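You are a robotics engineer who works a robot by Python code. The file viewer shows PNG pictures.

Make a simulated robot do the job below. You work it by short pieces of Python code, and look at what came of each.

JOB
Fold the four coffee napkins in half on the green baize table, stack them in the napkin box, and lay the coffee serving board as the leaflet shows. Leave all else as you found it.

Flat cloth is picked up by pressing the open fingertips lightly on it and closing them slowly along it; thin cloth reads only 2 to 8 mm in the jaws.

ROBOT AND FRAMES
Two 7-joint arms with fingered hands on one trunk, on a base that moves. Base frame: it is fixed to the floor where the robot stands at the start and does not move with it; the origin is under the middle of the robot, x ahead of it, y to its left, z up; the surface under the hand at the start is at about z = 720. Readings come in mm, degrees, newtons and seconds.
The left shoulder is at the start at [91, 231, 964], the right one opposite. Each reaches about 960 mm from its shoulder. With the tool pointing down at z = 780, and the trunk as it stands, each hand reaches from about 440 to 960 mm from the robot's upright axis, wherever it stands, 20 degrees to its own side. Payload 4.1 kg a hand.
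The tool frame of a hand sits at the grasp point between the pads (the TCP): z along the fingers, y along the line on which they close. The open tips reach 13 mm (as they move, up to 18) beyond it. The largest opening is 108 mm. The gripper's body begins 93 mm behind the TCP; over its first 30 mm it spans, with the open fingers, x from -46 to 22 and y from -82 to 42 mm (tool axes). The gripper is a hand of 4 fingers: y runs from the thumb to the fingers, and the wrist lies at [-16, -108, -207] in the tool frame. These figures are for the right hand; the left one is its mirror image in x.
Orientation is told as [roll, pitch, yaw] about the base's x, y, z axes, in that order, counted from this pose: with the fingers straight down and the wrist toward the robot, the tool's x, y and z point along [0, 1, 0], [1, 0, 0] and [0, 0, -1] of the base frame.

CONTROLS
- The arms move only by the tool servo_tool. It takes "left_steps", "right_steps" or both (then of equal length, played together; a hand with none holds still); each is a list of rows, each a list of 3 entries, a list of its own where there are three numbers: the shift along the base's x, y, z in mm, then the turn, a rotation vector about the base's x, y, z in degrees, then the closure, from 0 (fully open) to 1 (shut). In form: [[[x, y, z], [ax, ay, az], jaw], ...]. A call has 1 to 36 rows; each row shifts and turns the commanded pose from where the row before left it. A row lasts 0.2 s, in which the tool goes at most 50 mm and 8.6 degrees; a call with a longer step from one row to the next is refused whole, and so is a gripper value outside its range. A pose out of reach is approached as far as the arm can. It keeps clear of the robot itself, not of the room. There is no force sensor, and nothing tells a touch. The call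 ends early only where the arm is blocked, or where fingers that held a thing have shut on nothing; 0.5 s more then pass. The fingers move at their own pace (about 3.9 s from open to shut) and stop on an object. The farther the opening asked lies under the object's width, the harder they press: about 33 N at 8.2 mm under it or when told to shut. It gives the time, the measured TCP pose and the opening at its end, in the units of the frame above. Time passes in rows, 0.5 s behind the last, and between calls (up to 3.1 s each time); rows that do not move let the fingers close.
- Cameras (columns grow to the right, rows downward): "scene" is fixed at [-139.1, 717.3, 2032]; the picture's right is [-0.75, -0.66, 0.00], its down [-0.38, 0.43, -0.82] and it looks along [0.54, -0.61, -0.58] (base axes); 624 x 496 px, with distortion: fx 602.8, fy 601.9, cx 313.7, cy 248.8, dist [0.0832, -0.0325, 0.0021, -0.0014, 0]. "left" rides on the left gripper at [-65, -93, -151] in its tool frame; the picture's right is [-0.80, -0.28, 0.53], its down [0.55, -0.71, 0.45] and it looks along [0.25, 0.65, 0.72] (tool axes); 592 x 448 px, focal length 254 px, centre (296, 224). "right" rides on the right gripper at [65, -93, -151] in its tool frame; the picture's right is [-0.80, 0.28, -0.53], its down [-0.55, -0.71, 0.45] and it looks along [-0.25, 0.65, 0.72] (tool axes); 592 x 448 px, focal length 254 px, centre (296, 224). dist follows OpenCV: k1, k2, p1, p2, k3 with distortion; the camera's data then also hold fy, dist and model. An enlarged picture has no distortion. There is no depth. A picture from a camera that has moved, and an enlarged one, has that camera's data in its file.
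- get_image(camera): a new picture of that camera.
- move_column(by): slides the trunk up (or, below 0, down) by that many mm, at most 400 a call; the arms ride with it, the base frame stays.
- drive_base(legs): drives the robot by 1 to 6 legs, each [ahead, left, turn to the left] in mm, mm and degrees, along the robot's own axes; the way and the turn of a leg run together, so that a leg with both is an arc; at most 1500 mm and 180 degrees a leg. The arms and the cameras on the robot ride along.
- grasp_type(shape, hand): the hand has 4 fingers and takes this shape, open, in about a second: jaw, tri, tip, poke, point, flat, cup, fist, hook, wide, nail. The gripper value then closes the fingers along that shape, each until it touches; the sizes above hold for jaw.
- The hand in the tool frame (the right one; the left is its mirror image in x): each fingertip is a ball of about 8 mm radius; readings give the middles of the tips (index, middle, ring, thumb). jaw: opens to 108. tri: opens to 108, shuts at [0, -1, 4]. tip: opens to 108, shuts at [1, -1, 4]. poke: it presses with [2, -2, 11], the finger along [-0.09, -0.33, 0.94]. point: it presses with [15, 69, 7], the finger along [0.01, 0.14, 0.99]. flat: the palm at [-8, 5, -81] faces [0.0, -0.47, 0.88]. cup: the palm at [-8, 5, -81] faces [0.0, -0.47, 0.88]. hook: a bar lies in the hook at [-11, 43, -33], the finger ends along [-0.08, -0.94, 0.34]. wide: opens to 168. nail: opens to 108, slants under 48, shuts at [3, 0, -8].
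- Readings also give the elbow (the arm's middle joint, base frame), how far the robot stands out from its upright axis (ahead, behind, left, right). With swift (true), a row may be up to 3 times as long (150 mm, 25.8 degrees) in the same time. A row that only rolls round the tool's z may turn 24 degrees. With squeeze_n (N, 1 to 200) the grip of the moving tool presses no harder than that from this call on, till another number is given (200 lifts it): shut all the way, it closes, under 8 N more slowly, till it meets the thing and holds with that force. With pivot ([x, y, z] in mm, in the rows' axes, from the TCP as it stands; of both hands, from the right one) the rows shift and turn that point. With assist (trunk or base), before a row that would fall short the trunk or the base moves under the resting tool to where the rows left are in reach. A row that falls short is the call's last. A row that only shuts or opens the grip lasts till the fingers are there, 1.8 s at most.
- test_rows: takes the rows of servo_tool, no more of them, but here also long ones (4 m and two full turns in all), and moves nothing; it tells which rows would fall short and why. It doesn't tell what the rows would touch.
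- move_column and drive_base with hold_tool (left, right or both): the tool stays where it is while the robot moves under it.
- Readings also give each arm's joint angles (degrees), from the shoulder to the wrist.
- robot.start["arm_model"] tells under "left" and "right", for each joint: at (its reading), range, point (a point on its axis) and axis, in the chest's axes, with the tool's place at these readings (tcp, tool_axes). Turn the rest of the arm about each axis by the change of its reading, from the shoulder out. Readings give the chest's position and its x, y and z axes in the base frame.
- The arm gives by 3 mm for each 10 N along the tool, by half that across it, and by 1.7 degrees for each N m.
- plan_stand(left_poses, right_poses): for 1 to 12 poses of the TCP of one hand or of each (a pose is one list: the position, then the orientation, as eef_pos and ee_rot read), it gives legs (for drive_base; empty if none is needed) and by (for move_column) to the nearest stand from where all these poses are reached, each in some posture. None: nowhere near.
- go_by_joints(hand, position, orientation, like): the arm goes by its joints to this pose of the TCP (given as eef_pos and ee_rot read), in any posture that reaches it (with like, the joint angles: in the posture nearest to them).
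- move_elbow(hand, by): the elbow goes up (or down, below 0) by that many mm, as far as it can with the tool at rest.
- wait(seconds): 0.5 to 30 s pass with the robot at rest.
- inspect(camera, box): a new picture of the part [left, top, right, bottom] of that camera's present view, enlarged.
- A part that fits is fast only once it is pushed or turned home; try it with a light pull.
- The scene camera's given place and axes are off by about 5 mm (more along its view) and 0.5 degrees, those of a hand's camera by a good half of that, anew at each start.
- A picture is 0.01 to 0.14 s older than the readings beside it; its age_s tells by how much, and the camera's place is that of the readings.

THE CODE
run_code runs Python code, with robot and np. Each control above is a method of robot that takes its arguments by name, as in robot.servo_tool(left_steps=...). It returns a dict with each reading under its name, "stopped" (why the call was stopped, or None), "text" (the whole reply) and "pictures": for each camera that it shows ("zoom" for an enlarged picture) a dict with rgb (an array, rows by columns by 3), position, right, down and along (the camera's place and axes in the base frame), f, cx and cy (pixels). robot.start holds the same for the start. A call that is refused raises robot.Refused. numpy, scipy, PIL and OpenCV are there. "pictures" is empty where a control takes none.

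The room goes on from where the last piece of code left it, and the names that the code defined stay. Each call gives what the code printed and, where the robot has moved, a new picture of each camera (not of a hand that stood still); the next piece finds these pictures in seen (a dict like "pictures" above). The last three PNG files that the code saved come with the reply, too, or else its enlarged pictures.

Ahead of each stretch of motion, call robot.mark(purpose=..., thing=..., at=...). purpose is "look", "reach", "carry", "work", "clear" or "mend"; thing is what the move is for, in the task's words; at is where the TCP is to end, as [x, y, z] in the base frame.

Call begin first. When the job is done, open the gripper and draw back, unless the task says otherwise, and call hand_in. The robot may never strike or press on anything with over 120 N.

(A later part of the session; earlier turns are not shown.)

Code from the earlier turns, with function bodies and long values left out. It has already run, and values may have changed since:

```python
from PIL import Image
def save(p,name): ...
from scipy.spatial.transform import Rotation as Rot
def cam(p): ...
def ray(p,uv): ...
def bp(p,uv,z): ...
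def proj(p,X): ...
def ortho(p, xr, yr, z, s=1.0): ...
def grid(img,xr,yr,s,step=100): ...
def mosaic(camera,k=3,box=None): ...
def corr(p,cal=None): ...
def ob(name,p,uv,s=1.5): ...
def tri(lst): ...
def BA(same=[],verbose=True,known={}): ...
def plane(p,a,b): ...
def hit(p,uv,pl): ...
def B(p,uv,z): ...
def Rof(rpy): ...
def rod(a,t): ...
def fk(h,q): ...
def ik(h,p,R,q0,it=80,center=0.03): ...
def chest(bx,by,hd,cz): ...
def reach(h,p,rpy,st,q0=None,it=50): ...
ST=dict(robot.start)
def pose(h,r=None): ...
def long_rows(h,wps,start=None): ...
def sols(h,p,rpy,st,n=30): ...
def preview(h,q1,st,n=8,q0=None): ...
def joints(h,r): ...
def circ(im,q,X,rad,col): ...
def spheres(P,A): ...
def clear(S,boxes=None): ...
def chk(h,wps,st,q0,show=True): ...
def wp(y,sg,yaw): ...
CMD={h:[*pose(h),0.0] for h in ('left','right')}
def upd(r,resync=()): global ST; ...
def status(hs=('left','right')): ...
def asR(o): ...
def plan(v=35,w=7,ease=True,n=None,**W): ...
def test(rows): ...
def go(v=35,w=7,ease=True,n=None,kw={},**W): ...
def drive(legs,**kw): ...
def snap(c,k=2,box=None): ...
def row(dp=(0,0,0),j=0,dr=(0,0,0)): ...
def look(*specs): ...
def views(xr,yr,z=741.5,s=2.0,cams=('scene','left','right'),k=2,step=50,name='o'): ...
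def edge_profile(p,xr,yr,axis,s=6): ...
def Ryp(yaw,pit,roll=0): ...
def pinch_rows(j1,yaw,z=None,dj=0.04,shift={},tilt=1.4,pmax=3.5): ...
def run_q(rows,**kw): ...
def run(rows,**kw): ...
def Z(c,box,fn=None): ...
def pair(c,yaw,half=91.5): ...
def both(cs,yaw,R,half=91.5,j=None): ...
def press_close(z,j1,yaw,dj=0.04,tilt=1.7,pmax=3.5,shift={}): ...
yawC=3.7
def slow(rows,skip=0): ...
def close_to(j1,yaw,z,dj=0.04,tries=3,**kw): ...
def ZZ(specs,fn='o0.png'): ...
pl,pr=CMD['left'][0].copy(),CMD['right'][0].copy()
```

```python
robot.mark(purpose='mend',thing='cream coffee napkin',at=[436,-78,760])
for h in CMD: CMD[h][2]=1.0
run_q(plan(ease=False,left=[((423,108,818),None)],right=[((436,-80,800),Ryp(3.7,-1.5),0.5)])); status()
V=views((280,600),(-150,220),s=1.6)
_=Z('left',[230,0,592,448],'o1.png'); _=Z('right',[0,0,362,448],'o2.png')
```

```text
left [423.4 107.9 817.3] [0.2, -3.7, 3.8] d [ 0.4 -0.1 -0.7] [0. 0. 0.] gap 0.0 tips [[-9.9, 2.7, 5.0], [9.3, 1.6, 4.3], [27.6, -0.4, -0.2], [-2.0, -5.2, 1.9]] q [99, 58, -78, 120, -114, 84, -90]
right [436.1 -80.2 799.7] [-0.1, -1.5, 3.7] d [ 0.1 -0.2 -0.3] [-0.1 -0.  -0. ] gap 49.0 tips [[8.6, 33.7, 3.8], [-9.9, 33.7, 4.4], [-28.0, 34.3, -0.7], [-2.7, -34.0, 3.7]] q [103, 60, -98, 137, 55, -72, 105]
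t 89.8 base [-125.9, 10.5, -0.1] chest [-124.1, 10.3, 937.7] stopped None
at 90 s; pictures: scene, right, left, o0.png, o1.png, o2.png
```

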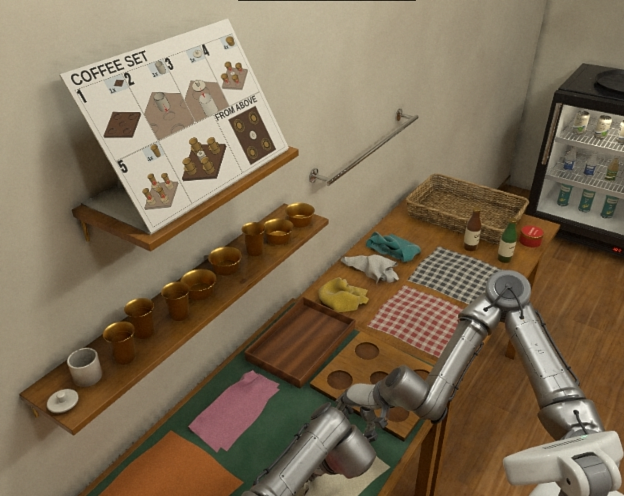

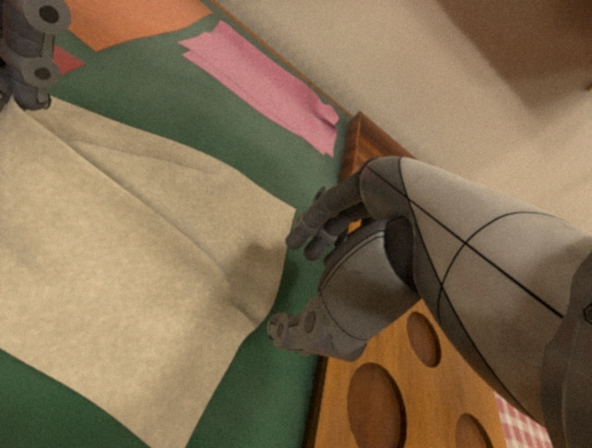

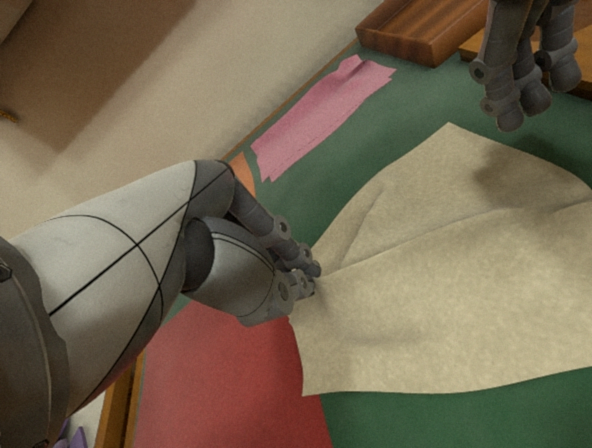

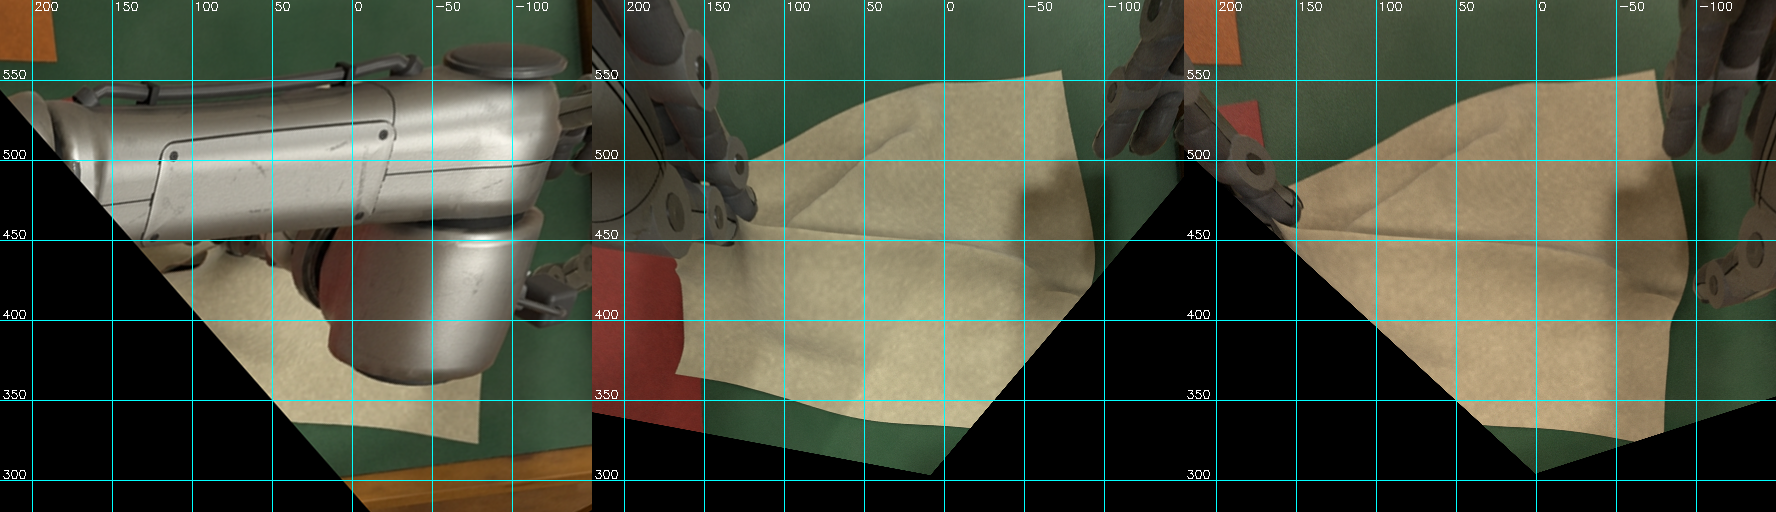

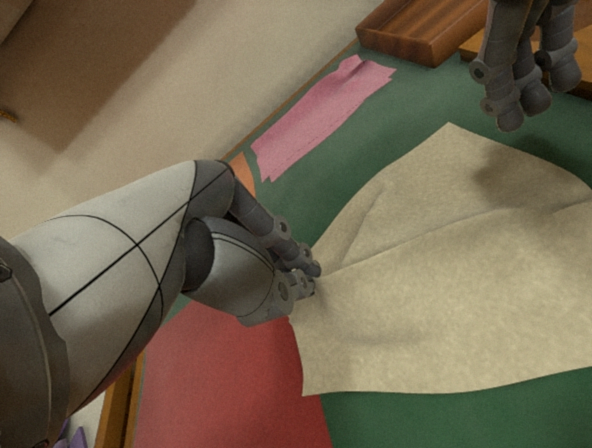

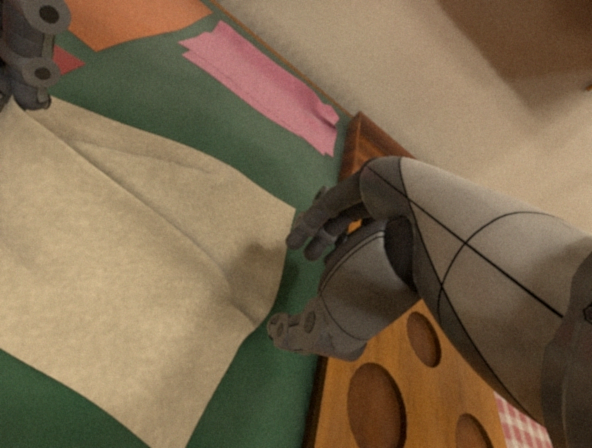

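```python
def pinch1(h,c,yaw,j0,z=750.0,j1=1.0,dj=0.04,pit0=-1.2,pit1=-2.4,pre=None):
    rows=plan(ease=False,**{h:(pre or [])+[((c[0],c[1],762),Ryp(yaw,pit0),j0,14),((c[0],c[1],z+1),Ryp(yaw,pit0),j0,5.5)]})[h]
    n=int(np.ceil((j1-j0)/dj)); ax=np.array([-np.sin(np.radians(yaw)),np.cos(np.radians(yaw)),0])
    rows+=[row((0,0,-1),j0)]+[row((0,0,0),j0+(j1-j0)*(i+1)/n,ax*(pit1-pit0)/n) for i in range(n)]
    return rows
robot.mark(purpose='mend',thing='cream coffee napkin',at=[434,-50,750])
run_q({'right':pinch1('right',(434,-50),3,0.5,z=749.8)}); status()
V=views((280,600),(-150,220),s=1.6)
ZZ([('left',[430,60,592,220]),('right',[200,200,360,360])],'o1.png')
```

```text
left [423.  107.9 817.1] [0.2, -3.7, 3.8] d [ 0.  -0.1 -0.9] [0. 0. 0.] gap 0.0 tips [[-9.9, 2.7, 5.0], [9.3, 1.6, 4.3], [27.6, -0.4, -0.2], [-2.0, -5.2, 1.9]] q [99, 58, -78, 120, -114, 84, -90]
right [433.5 -49.  751.6] [0.1, -2.2, 3.2] d [-0.5  1.   1.8] [0.1 0.2 0.2] gap 12.9 tips [[2.6, 14.2, 2.9], [-10.7, 12.5, 3.1], [-27.0, 10.2, 1.5], [3.3, -0.2, -1.7]] q [99, 53, -101, 135, 47, -74, 112]
t 94.3 base [-125.9, 10.6, -0.1] chest [-124.6, 10.5, 937.9] stopped None
at 94 s; pictures: scene, right, o0.png, o1.png
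```

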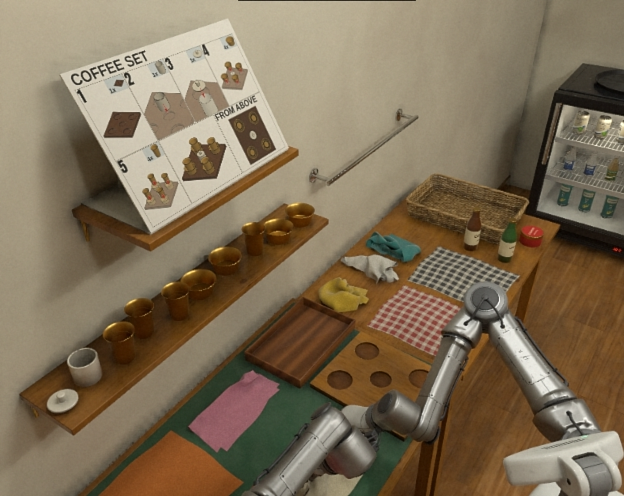

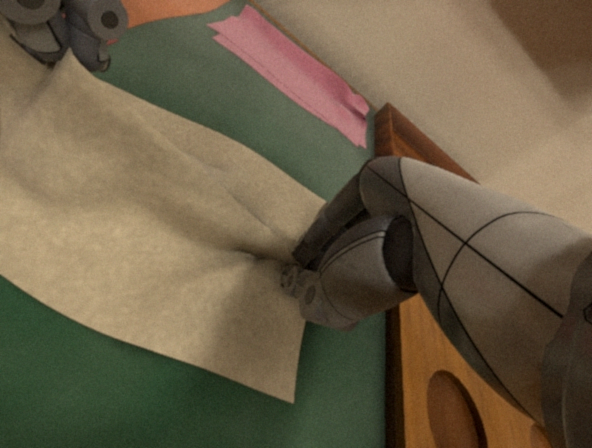

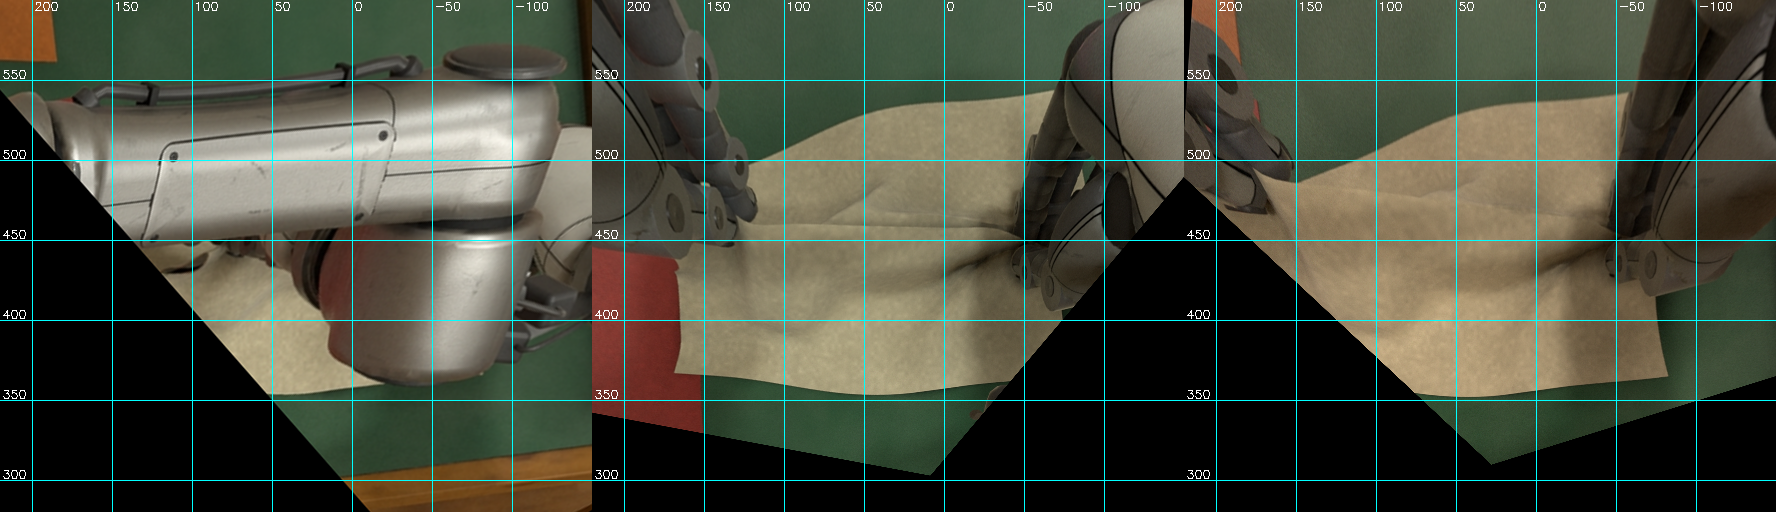

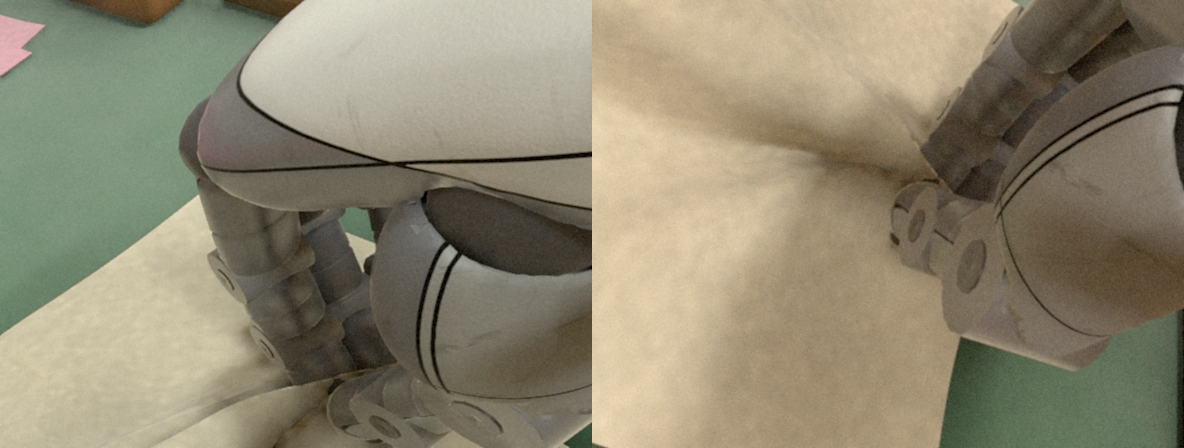

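```python
robot.mark(purpose='work',thing='cream coffee napkin',at=[440,-66,878])
Rg=Ryp(5.5,-3)
run_q(plan(v=13,left=[((423,107,828),None),((423,104,878),Ryp(2,-3))],right=[((438,-58,815),Ryp(6,-3)),((440,-64,878),Ryp(9,-3))])); status()
a=Z('left',[230,0,592,448],'o0.png'); b=Z('right',[0,0,362,448],'o1.png'); c=Z('scene',[250,360,420,496],'o2.png')
```

```text
left [423.4 103.4 878.1] [0.1, -2.9, 2.0] d [ 0.4 -0.6  0.1] [0.1 0.1 0. ] gap 0.0 tips [[-9.9, 2.7, 5.0], [9.3, 1.6, 4.3], [27.6, -0.4, -0.2], [-2.0, -5.2, 1.9]] q [103, 60, -74, 116, -106, 85, -98]
right [439.5 -63.5 878.3] [0.0, -2.8, 8.8] d [-0.5  0.5  0.3] [-0.   0.2 -0.2] gap 11.9 tips [[1.7, 15.3, 3.1], [-10.7, 12.5, 3.1], [-26.7, 9.3, 1.3], [3.3, -0.2, -1.7]] q [111, 62, -94, 134, 66, -69, 95]
t 97.2 base [-125.9, 10.5, -0.1] chest [-124.3, 10.3, 938.0] stopped None
at 98 s; pictures: scene, right, left, o0.png, o1.png, o2.png
```

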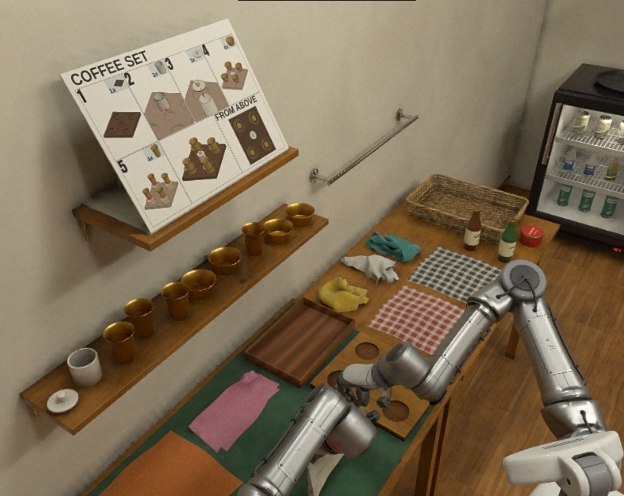

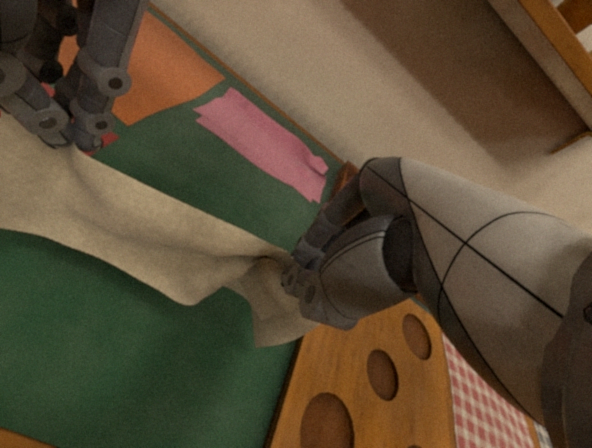

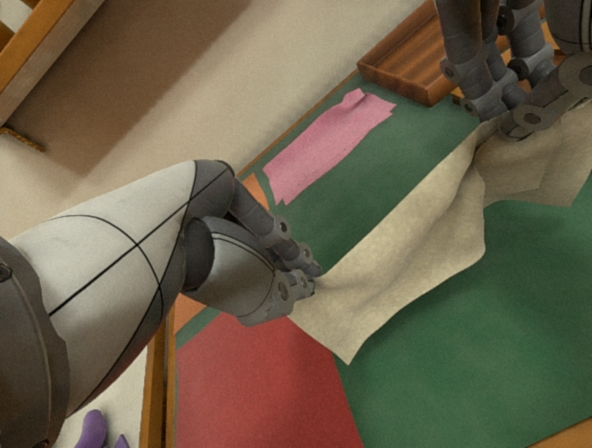

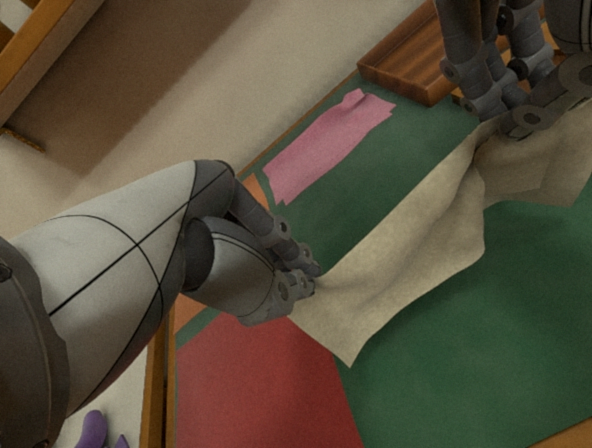

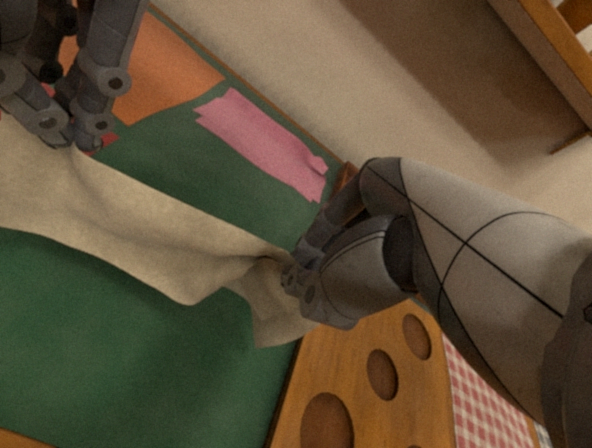

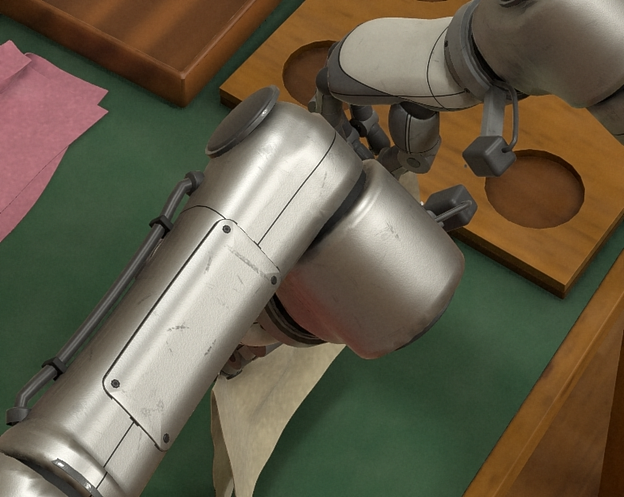

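```python
def lay(cs,yaw,half,v=14,**kw):
    L=[];Rr=[]
    for c in cs:
        a,b=pair(c[:3],yaw,half); L.append((a,None)); Rr.append((b,None))
    return plan(v=v,left=L,right=Rr,**kw)
robot.mark(purpose='work',thing='cream coffee napkin',at=[565,-60,761])
rows=lay([(458,21,846),(492,22,812),(528,24,780),(557,25,762)],5.8,85)
if test(rows): run_q(rows)
status()
V=views((380,700),(-150,220),s=1.6)
a=Z('left',[230,0,592,448],'o1.png'); b=Z('right',[0,0,362,448],'o2.png')
```

```text
14 rows: every row is in reach
left [548.6 108.8 761.8] [0.0, -2.8, 2.1] d [ 0.2 -0.8 -0.2] [-0.   0.2  0.1] gap 0.0 tips [[-9.9, 2.7, 5.0], [9.3, 1.6, 4.3], [27.6, -0.4, -0.2], [-2.0, -5.2, 1.9]] q [91, 52, -80, 97, -118, 71, -106]
right [564.7 -59.6 762.3] [0.0, -2.8, 8.9] d [-0.9 -0.   0.3] [-0.   0.2 -0.1] gap 11.9 tips [[1.7, 15.3, 3.1], [-10.7, 12.5, 3.1], [-26.7, 9.3, 1.3], [3.3, -0.2, -1.7]] q [98, 51, -100, 112, 53, -58, 90]
t 101.2 base [-125.9, 10.5, -0.1] chest [-123.6, 10.3, 937.5] stopped None
at 101 s; pictures: scene, right, left, o0.png, o1.png, o2.png
```

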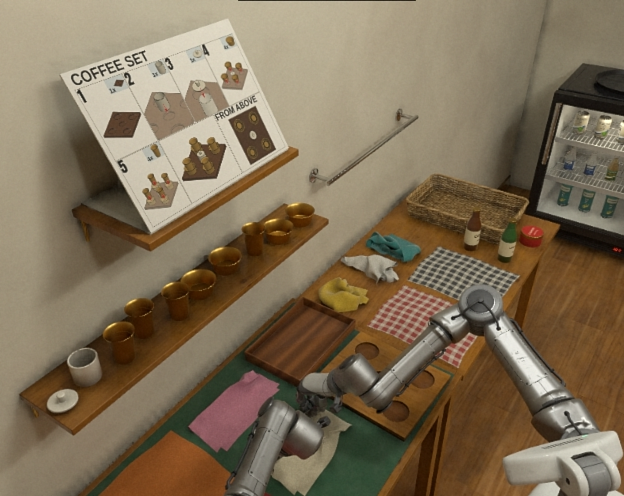

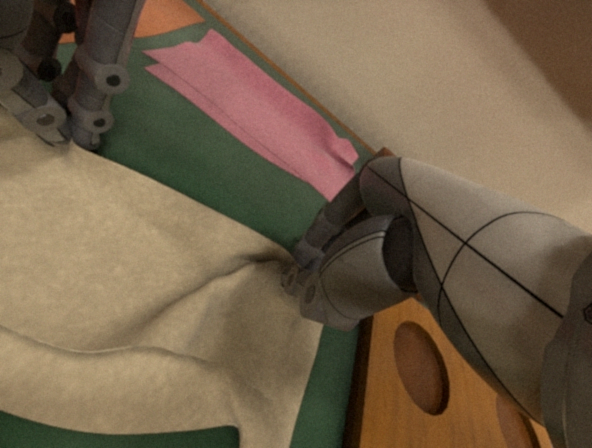

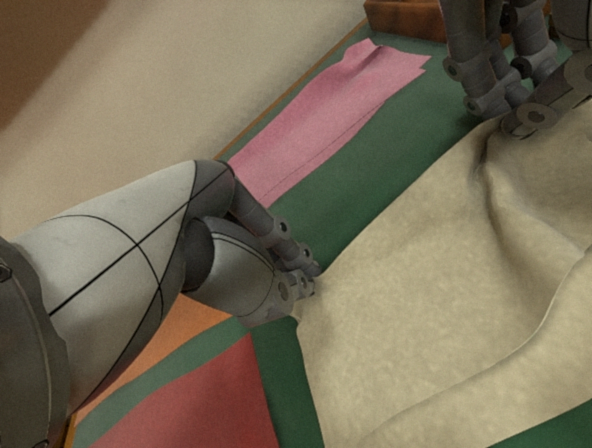

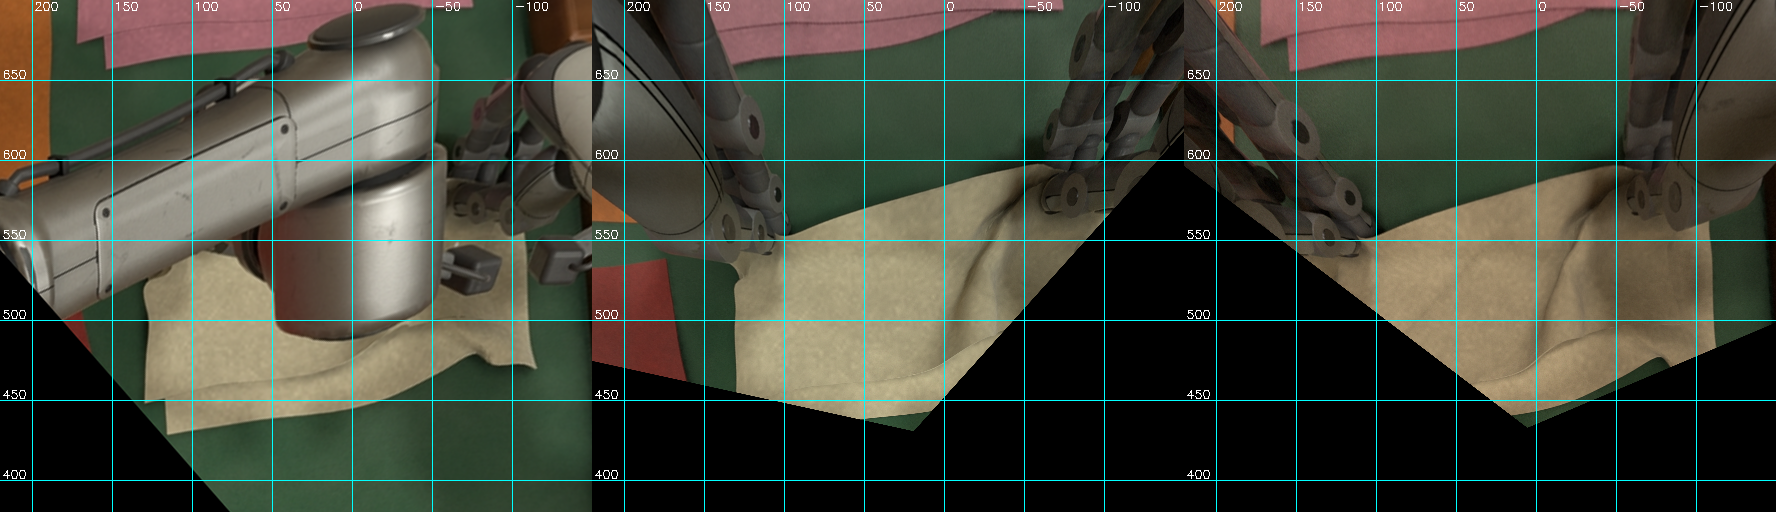

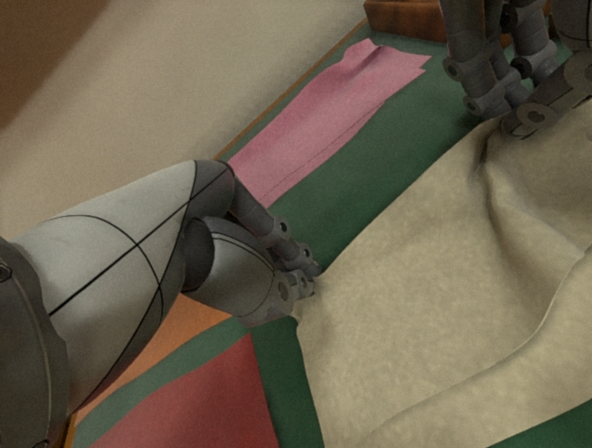

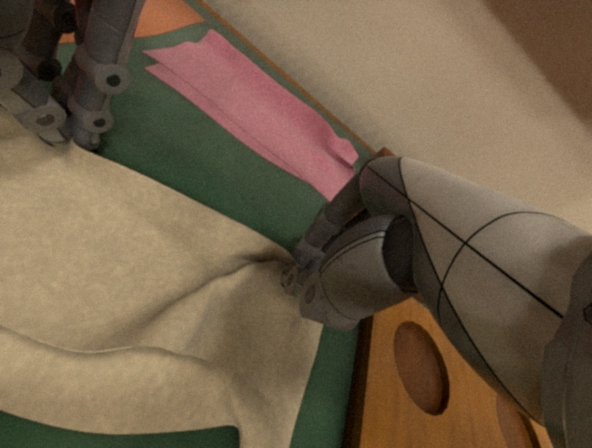

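```python
robot.mark(purpose='clear',thing='cream coffee napkin',at=[565,-60,800])
pl,pr=CMD['left'][0].copy(),CMD['right'][0].copy()
run_q(plan(ease=False,left=[(pl+[0,0,-5],None,1.0,5),(pl+[0,0,-5.5],None,0.55),(pl+[0,0,40],None,0.55,14)],right=[(pr+[0,0,-5],None,1.0,5),(pr+[0,0,-5.5],None,0.55),(pr+[0,0,40],None,0.55,14)]))
status()
V=views((380,700),(-150,220),s=1.6)
a=Z('left',[230,0,592,448],'o1.png'); b=Z('right',[0,0,362,448],'o2.png')
```

```text
left [548.7 109.5 801.4] [0.1, -2.9, 2.1] d [ 0.3 -0.1 -0.6] [0.1 0.1 0.1] gap 46.2 tips [[-9.0, 32.7, 4.3], [9.9, 32.4, 4.3], [27.4, 33.3, 0.4], [2.7, -30.8, 2.7]] q [94, 53, -78, 96, -115, 73, -109]
right [565.4 -59.1 801.9] [0.0, -2.8, 8.8] d [-0.2  0.5 -0.1] [-0.   0.2 -0.2] gap 48.6 tips [[9.6, 32.6, 4.1], [-9.1, 32.0, 4.5], [-27.9, 32.1, 1.3], [-3.1, -31.9, 3.3]] q [102, 52, -98, 112, 59, -58, 87]
t 107.5 base [-125.9, 10.5, -0.1] chest [-123.4, 10.5, 937.7] stopped None
at 107 s; pictures: scene, right, left, o0.png, o1.png, o2.png
```

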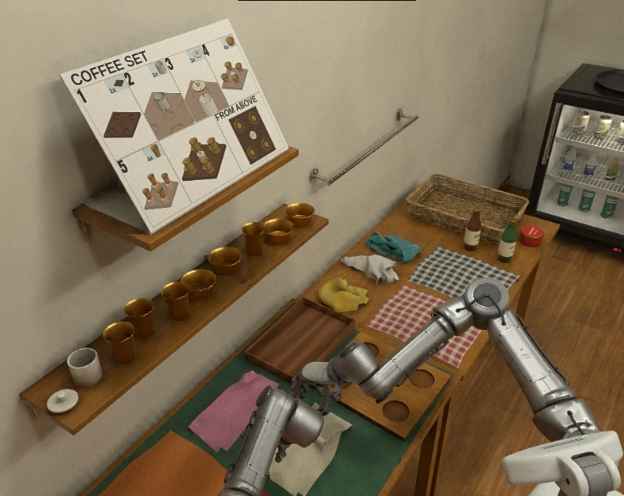

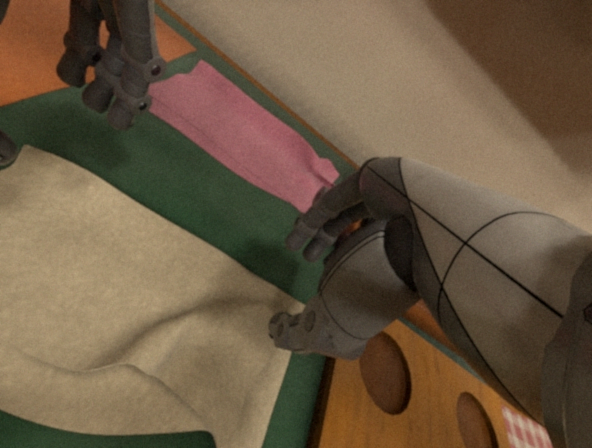

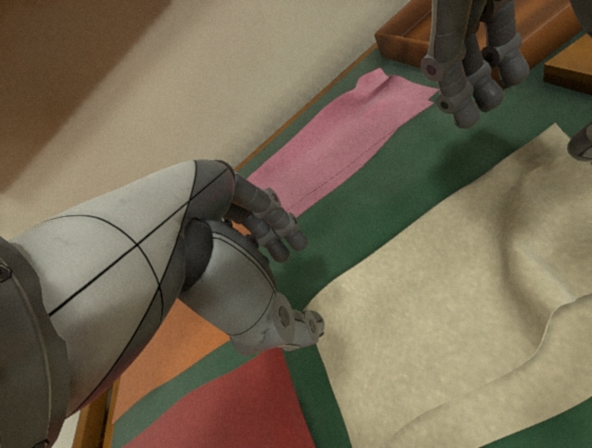

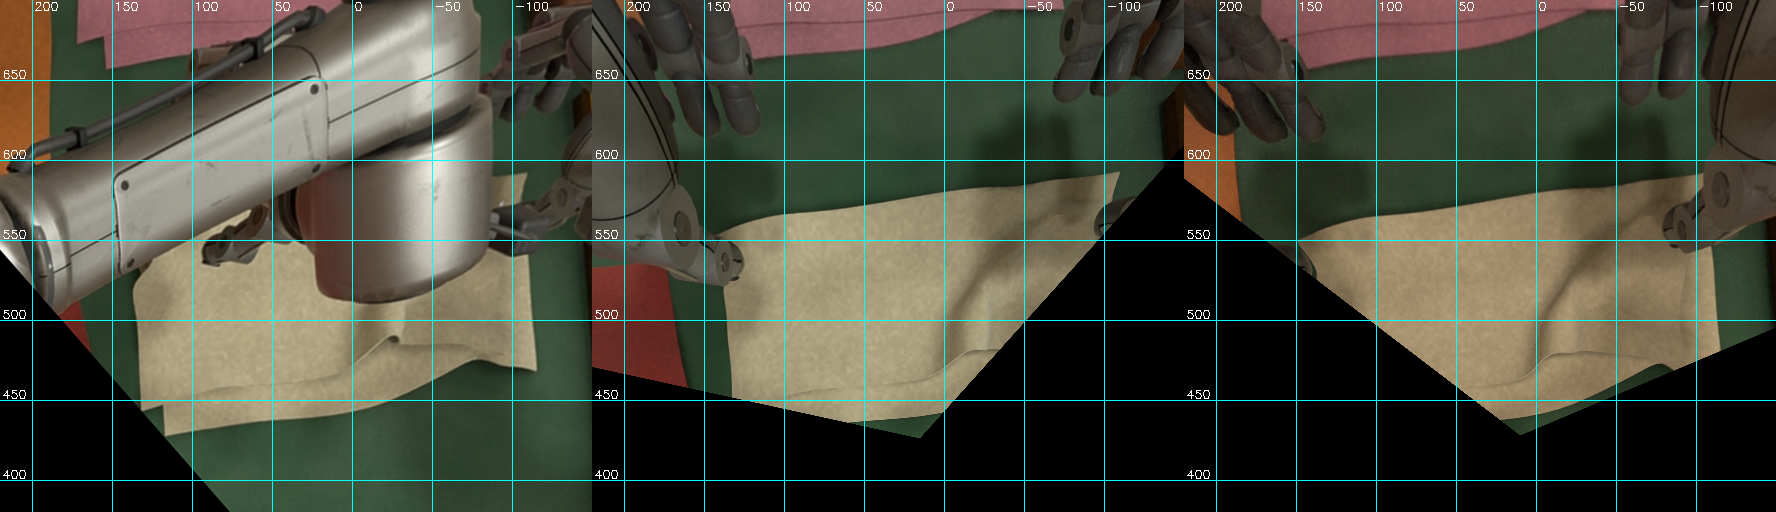

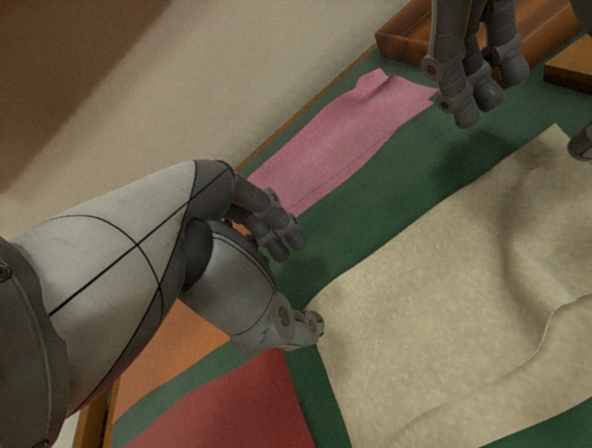

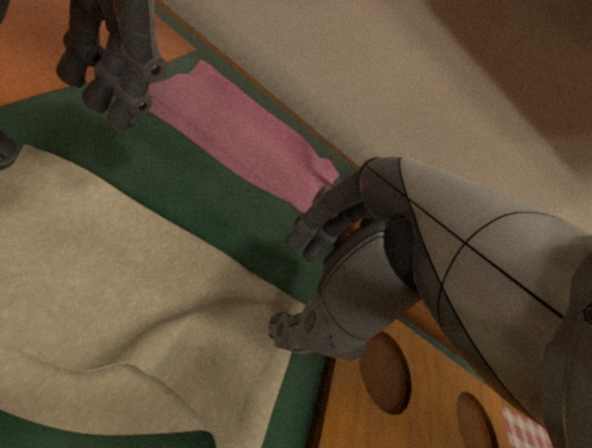

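```python
robot.mark(purpose='reach',thing='orange coffee napkin',at=[682,225,751])
r=drive([[-15,290,0]]); status()
V=views((240,860),(120,520),s=1.5)
```

```text
clock: 113.2
left_eef_pos: [540.8, 274.1, 801.4]
left_ee_rot: [0.1, -2.9, 2.1]
left_finger_gap: 46.2
left_shape: jaw
left_fingertips: [[-9.0, 32.7, 4.3], [9.9, 32.4, 4.3], [27.4, 33.3, 0.4], [2.7, -30.8, 2.7]]
left_joint angles: [94.1, 52.9, -78.2, 96.5, -114.6, 72.8, -108.9]
left_elbow: [284.0, 588.0, 1047.0]
right_eef_pos: [557.5, 105.2, 801.9]
right_ee_rot: [0.0, -2.8, 8.8]
right_finger_gap: 48.6
right_shape: jaw
right_fingertips: [[9.6, 32.6, 4.1], [-9.1, 32.0, 4.5], [-27.9, 32.1, 1.3], [-3.1, -31.9, 3.3]]
right_joint angles: [101.8, 52.3, -98.4, 112.6, 58.7, -58.5, 87.0]
right_elbow: [280.0, -224.0, 1081.0]
trunk travel left (down, up): [-445.0, 495.0]
robot x, y, heading: [-133.9, 174.6, -0.2]
stands out: [760.0, 290.0, 490.0, 480.0]
chest position: [-131.2, 175.1, 937.6]
chest axes: [[1.0, -0.0011, -0.0048], [0.0011, 1.0, -0.0001], [0.0048, 0.0001, 1.0]]
stopped in leg 1: the robot was blocked (the scanner: something stands in the base's way); the commanded pose is now the measured one
left [540.8 274.1 801.4] [0.1, -2.9, 2.1] d [0. 0. 0.] [0. 0. 0.] gap 46.2 tips [[-9.0, 32.7, 4.3], [9.9, 32.4, 4.3], [27.4, 33.3, 0.4], [2.7, -30.8, 2.7]] q [94, 53, -78, 96, -115, 73, -109]
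right [557.5 105.2 801.9] [0.0, -2.8, 8.8] d [0. 0. 0.] [0. 0. 0.] gap 48.6 tips [[9.6, 32.6, 4.1], [-9.1, 32.0, 4.5], [-27.9, 32.1, 1.3], [-3.1, -31.9, 3.3]] q [102, 52, -98, 113, 59, -58, 87]
t 113.2 base [-133.9, 174.6, -0.2] chest [-131.2, 175.1, 937.6] stopped stopped in leg 1: the robot was blocked (the scanner: something stands in the base's way); the commanded pose is now the measured one
at 113 s; pictures: scene, right, left, o0.png
```

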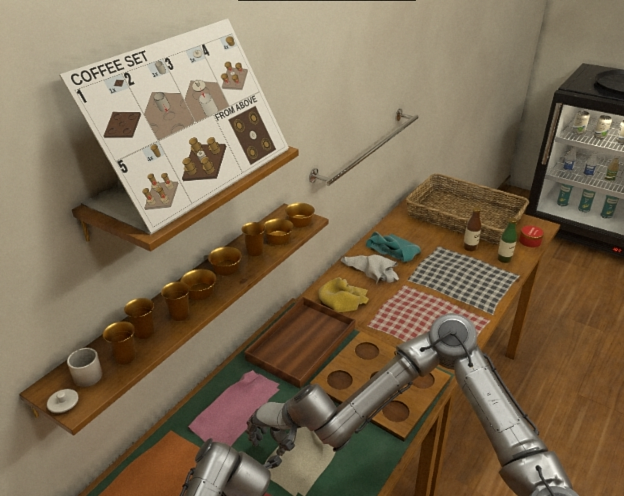

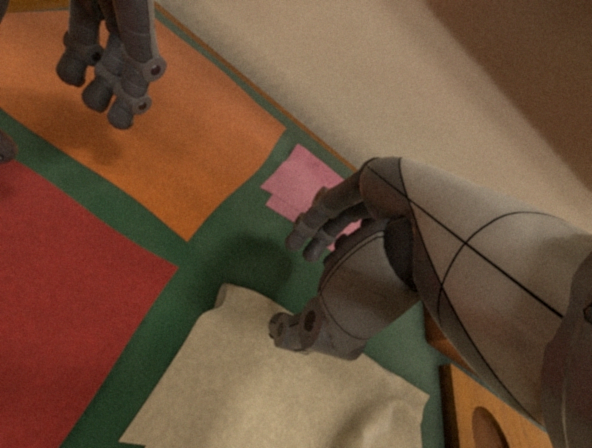

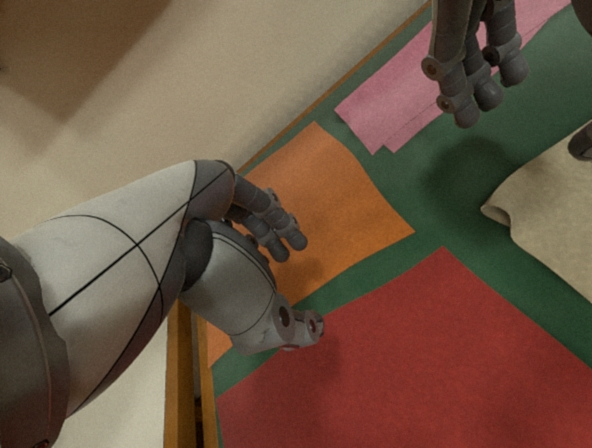

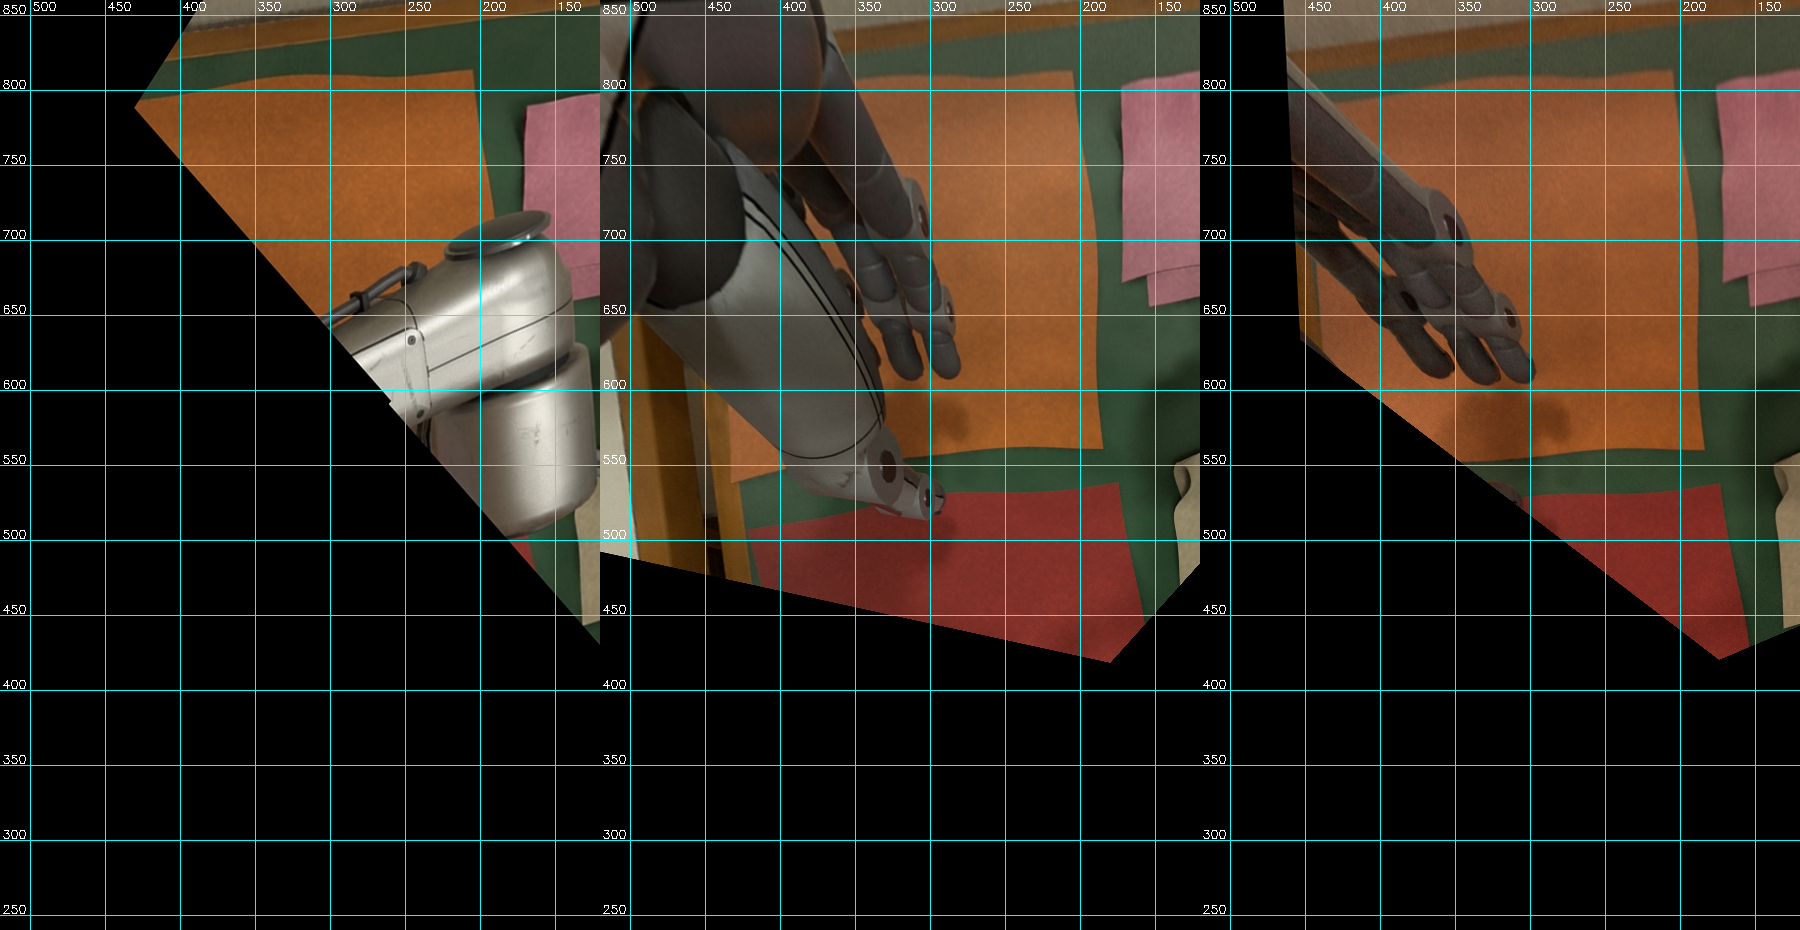

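```python
def pw(cs,yaw,half,R): 
    return [(pair(c,yaw,half)[0],R) for c in cs],[(pair(c,yaw,half)[1],R) for c in cs]
def test_long(L=None,Rr=None):
    kw={}
    for h,W in (('left',L),('right',Rr)):
        if not W: continue
        p,R=CMD[h][:2]; rows=[]
        for w in W:
            Q=asR(w[1]); rows.append([(np.array(w[0])-p).tolist(),np.degrees(Rot.from_matrix(Q@R.T).as_rotvec()).tolist(),0.5]); p,R=np.array(w[0],float),Q
        kw[h+'_steps']=rows
    print(robot.test_rows(**kw)['text'].split('\nleft fingertips')[0].split('\nright fingertips')[0])
L,Rr=pw([(675,313,790),(675,313,750),(605,305,878),(660,305,812),(722,305,761),(410,285,800),(410,285,750),(410,285,878),(530,290,761)],5.3,95,Ryp(5.3,-2))
test_long(L,Rr)
st=(-135,175,0,937)
for h,W,q0 in (('left',L,ST['left_joint angles']),('right',Rr,ST['right_joint angles'])):
    print(h,chk(h,[(w[0],[0,-2,5.3]) for w in W],st,q0))
lz=snap('left',2); rz=snap('right',2)
print(B(lz,[(209*2,367*2),(216*2,401*2),(442*2,246*2),(416*2,231*2)],741.5).round(0))
_=Z('left',[180,320,280,420],'o0.png')
```

```text
every row is in reach
left [(36, 73), (39, 95), (42, 124), (39, 76), (29, 65), (18, 177), (17, 127), (22, 255), (41, 138)]
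right [(47, 120), (46, 127), (43, 147), (49, 125), (39, 104), (13, 177), (13, 127), (15, 255), (35, 137)]
[[538. 431. 742.]
 [505. 421. 742.]
 [539. 175. 742.]
 [561. 184. 742.]]
at 113 s; pictures: scene, o0.png
```

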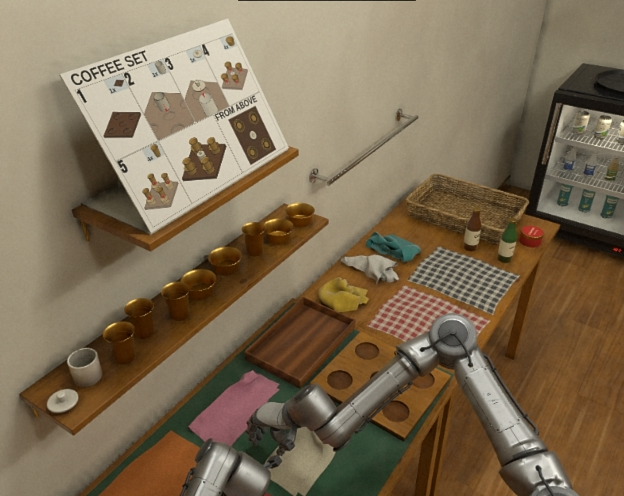

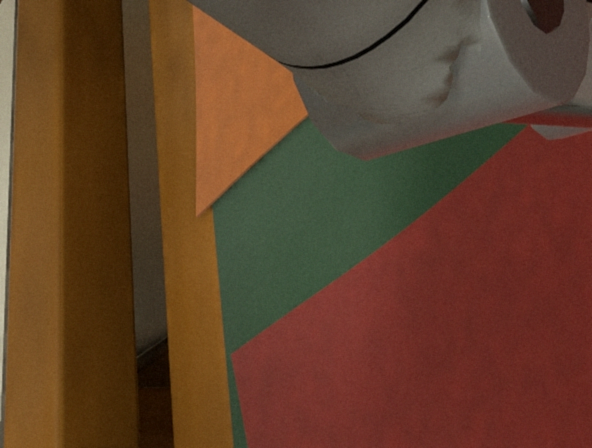

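```python
def pinch2(c,yaw,half,j0=0.43,z=750.0,pit0=-1.1,pit1=-2.2,dj=0.04):
    a,b=pair((c[0],c[1],0),yaw,half)
    return {'left':pinch1('left',a,yaw,j0,z,1.0,dj,pit0,pit1),'right':pinch1('right',b,yaw,j0,z,1.0,dj,pit0,pit1)}
cO=(674.3,311.5); yawO=5.3
robot.mark(purpose='reach',thing='orange coffee napkin',at=[683,219,750])
go(v=30,**both([(650,300,800),(cO[0],cO[1],768,14)],yawO,Ryp(yawO,-1.1),93,0.43)); status()
V=views((500,860),(150,500),s=1.7)
```

```text
left [665.5 405.1 767.6] [0.0, -0.9, 5.3] d [-0.2  1.  -0.4] [-0.   0.2  0. ] gap 61.5 tips [[-9.0, 37.8, 3.4], [9.2, 38.9, 3.6], [28.7, 39.3, 0.2], [3.8, -38.5, 3.2]] q [86, 54, -78, 68, -108, 60, -136]
right [682.8 218.  768.5] [0.0, -1.3, 5.3] d [-0.1 -0.9  0.5] [ 0.  -0.2 -0. ] gap 60.2 tips [[8.7, 37.7, 4.5], [-8.9, 38.1, 3.8], [-28.2, 39.2, 0.6], [-4.1, -38.0, 2.7]] q [100, 25, -97, 70, 71, -55, 73]
t 116.3 base [-133.9, 174.6, -0.2] chest [-130.6, 176.1, 938.0] stopped None
at 116 s; pictures: scene, right, left, o0.png
```

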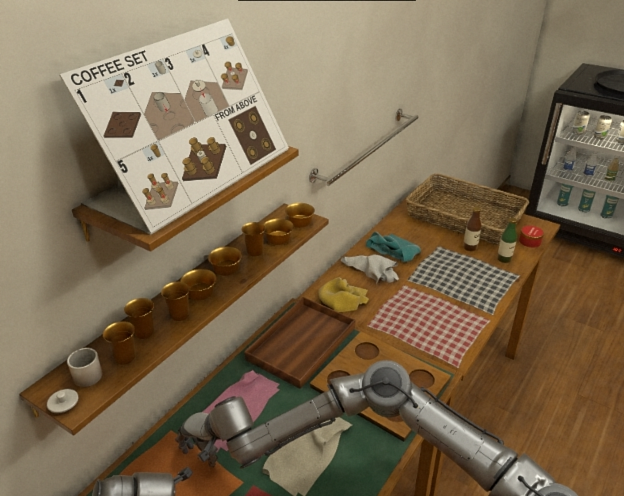

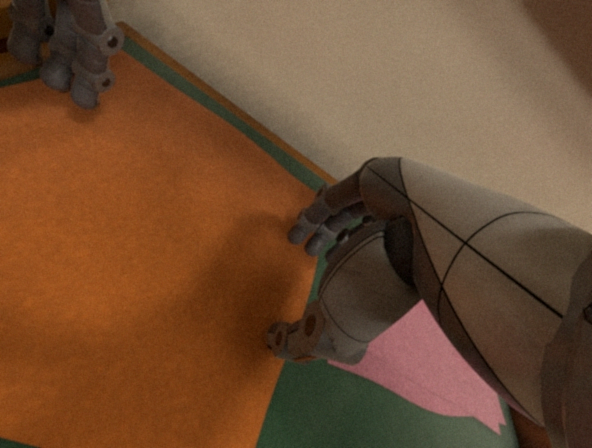

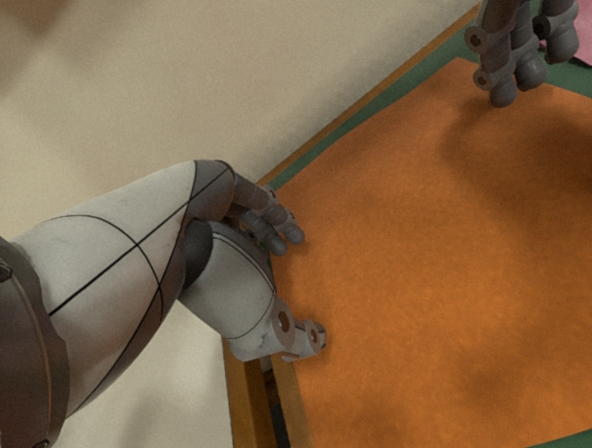

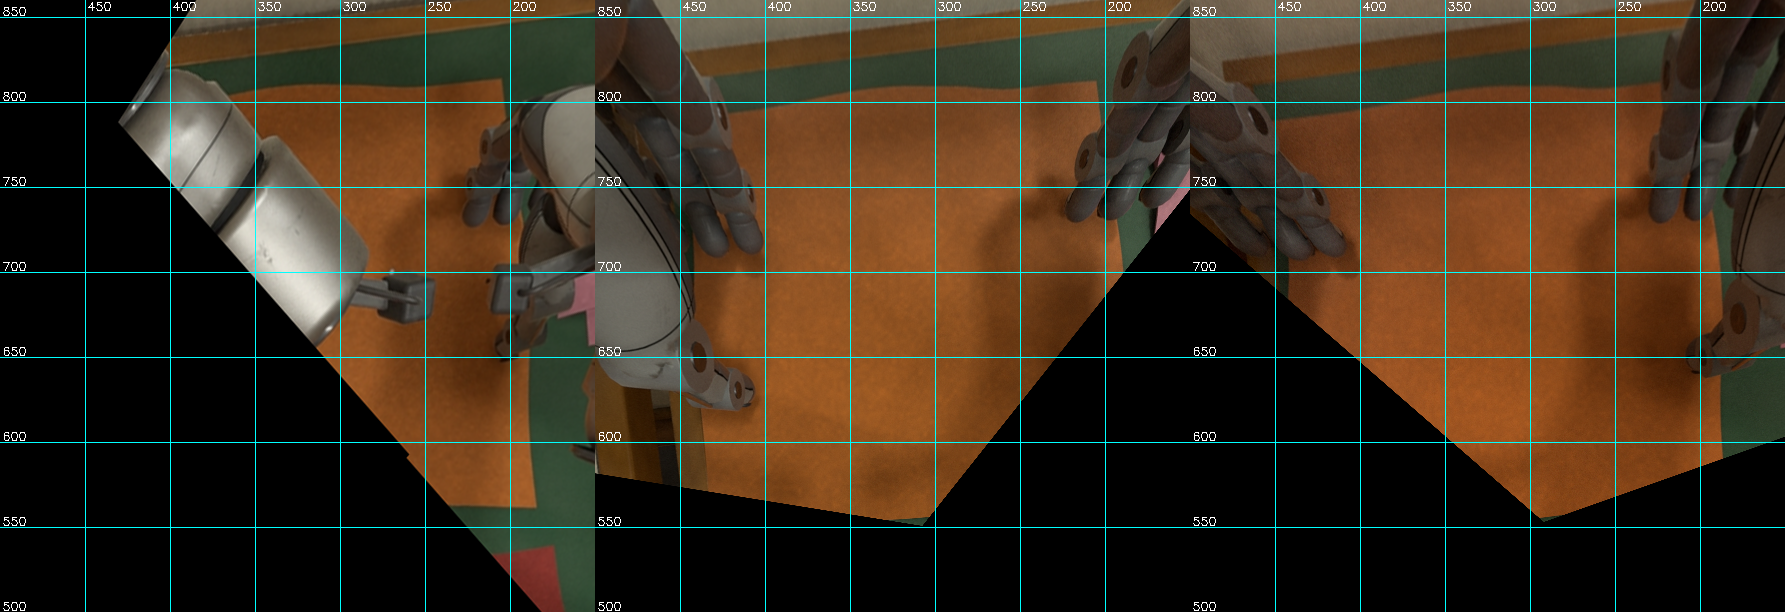

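```python
robot.mark(purpose='work',thing='orange coffee napkin',at=[683,219,750])
run_q(pinch2(cO,yawO,93)); status()
V=views((500,860),(150,500),s=1.7)
ZZ([('left',[430,40,592,200]),('right',[0,40,162,200])],'o1.png')
```

```text
left [666.3 405.2 753.1] [-0.2, -2.5, 5.3] d [0.6 1.1 3.1] [-0.2 -0.3 -0. ] gap 4.4 tips [[-9.7, 12.1, 3.6], [10.0, 7.7, 1.8], [27.1, 6.0, 1.0], [-2.3, 2.3, -1.8]] q [85, 54, -78, 70, -110, 58, -134]
right [682.7 218.3 751.7] [0.1, -2.3, 5.4] d [-0.2 -0.6  1.7] [ 0.1 -0.1  0.1] gap 1.7 tips [[14.1, 7.5, 3.3], [-9.4, 0.1, -0.9], [-28.2, 7.0, 0.3], [4.7, 10.5, -4.5]] q [98, 25, -98, 71, 67, -54, 76]
t 120.6 base [-133.9, 174.6, -0.2] chest [-131.6, 176.2, 938.1] stopped None
at 122 s; pictures: scene, right, left, o0.png, o1.png
```

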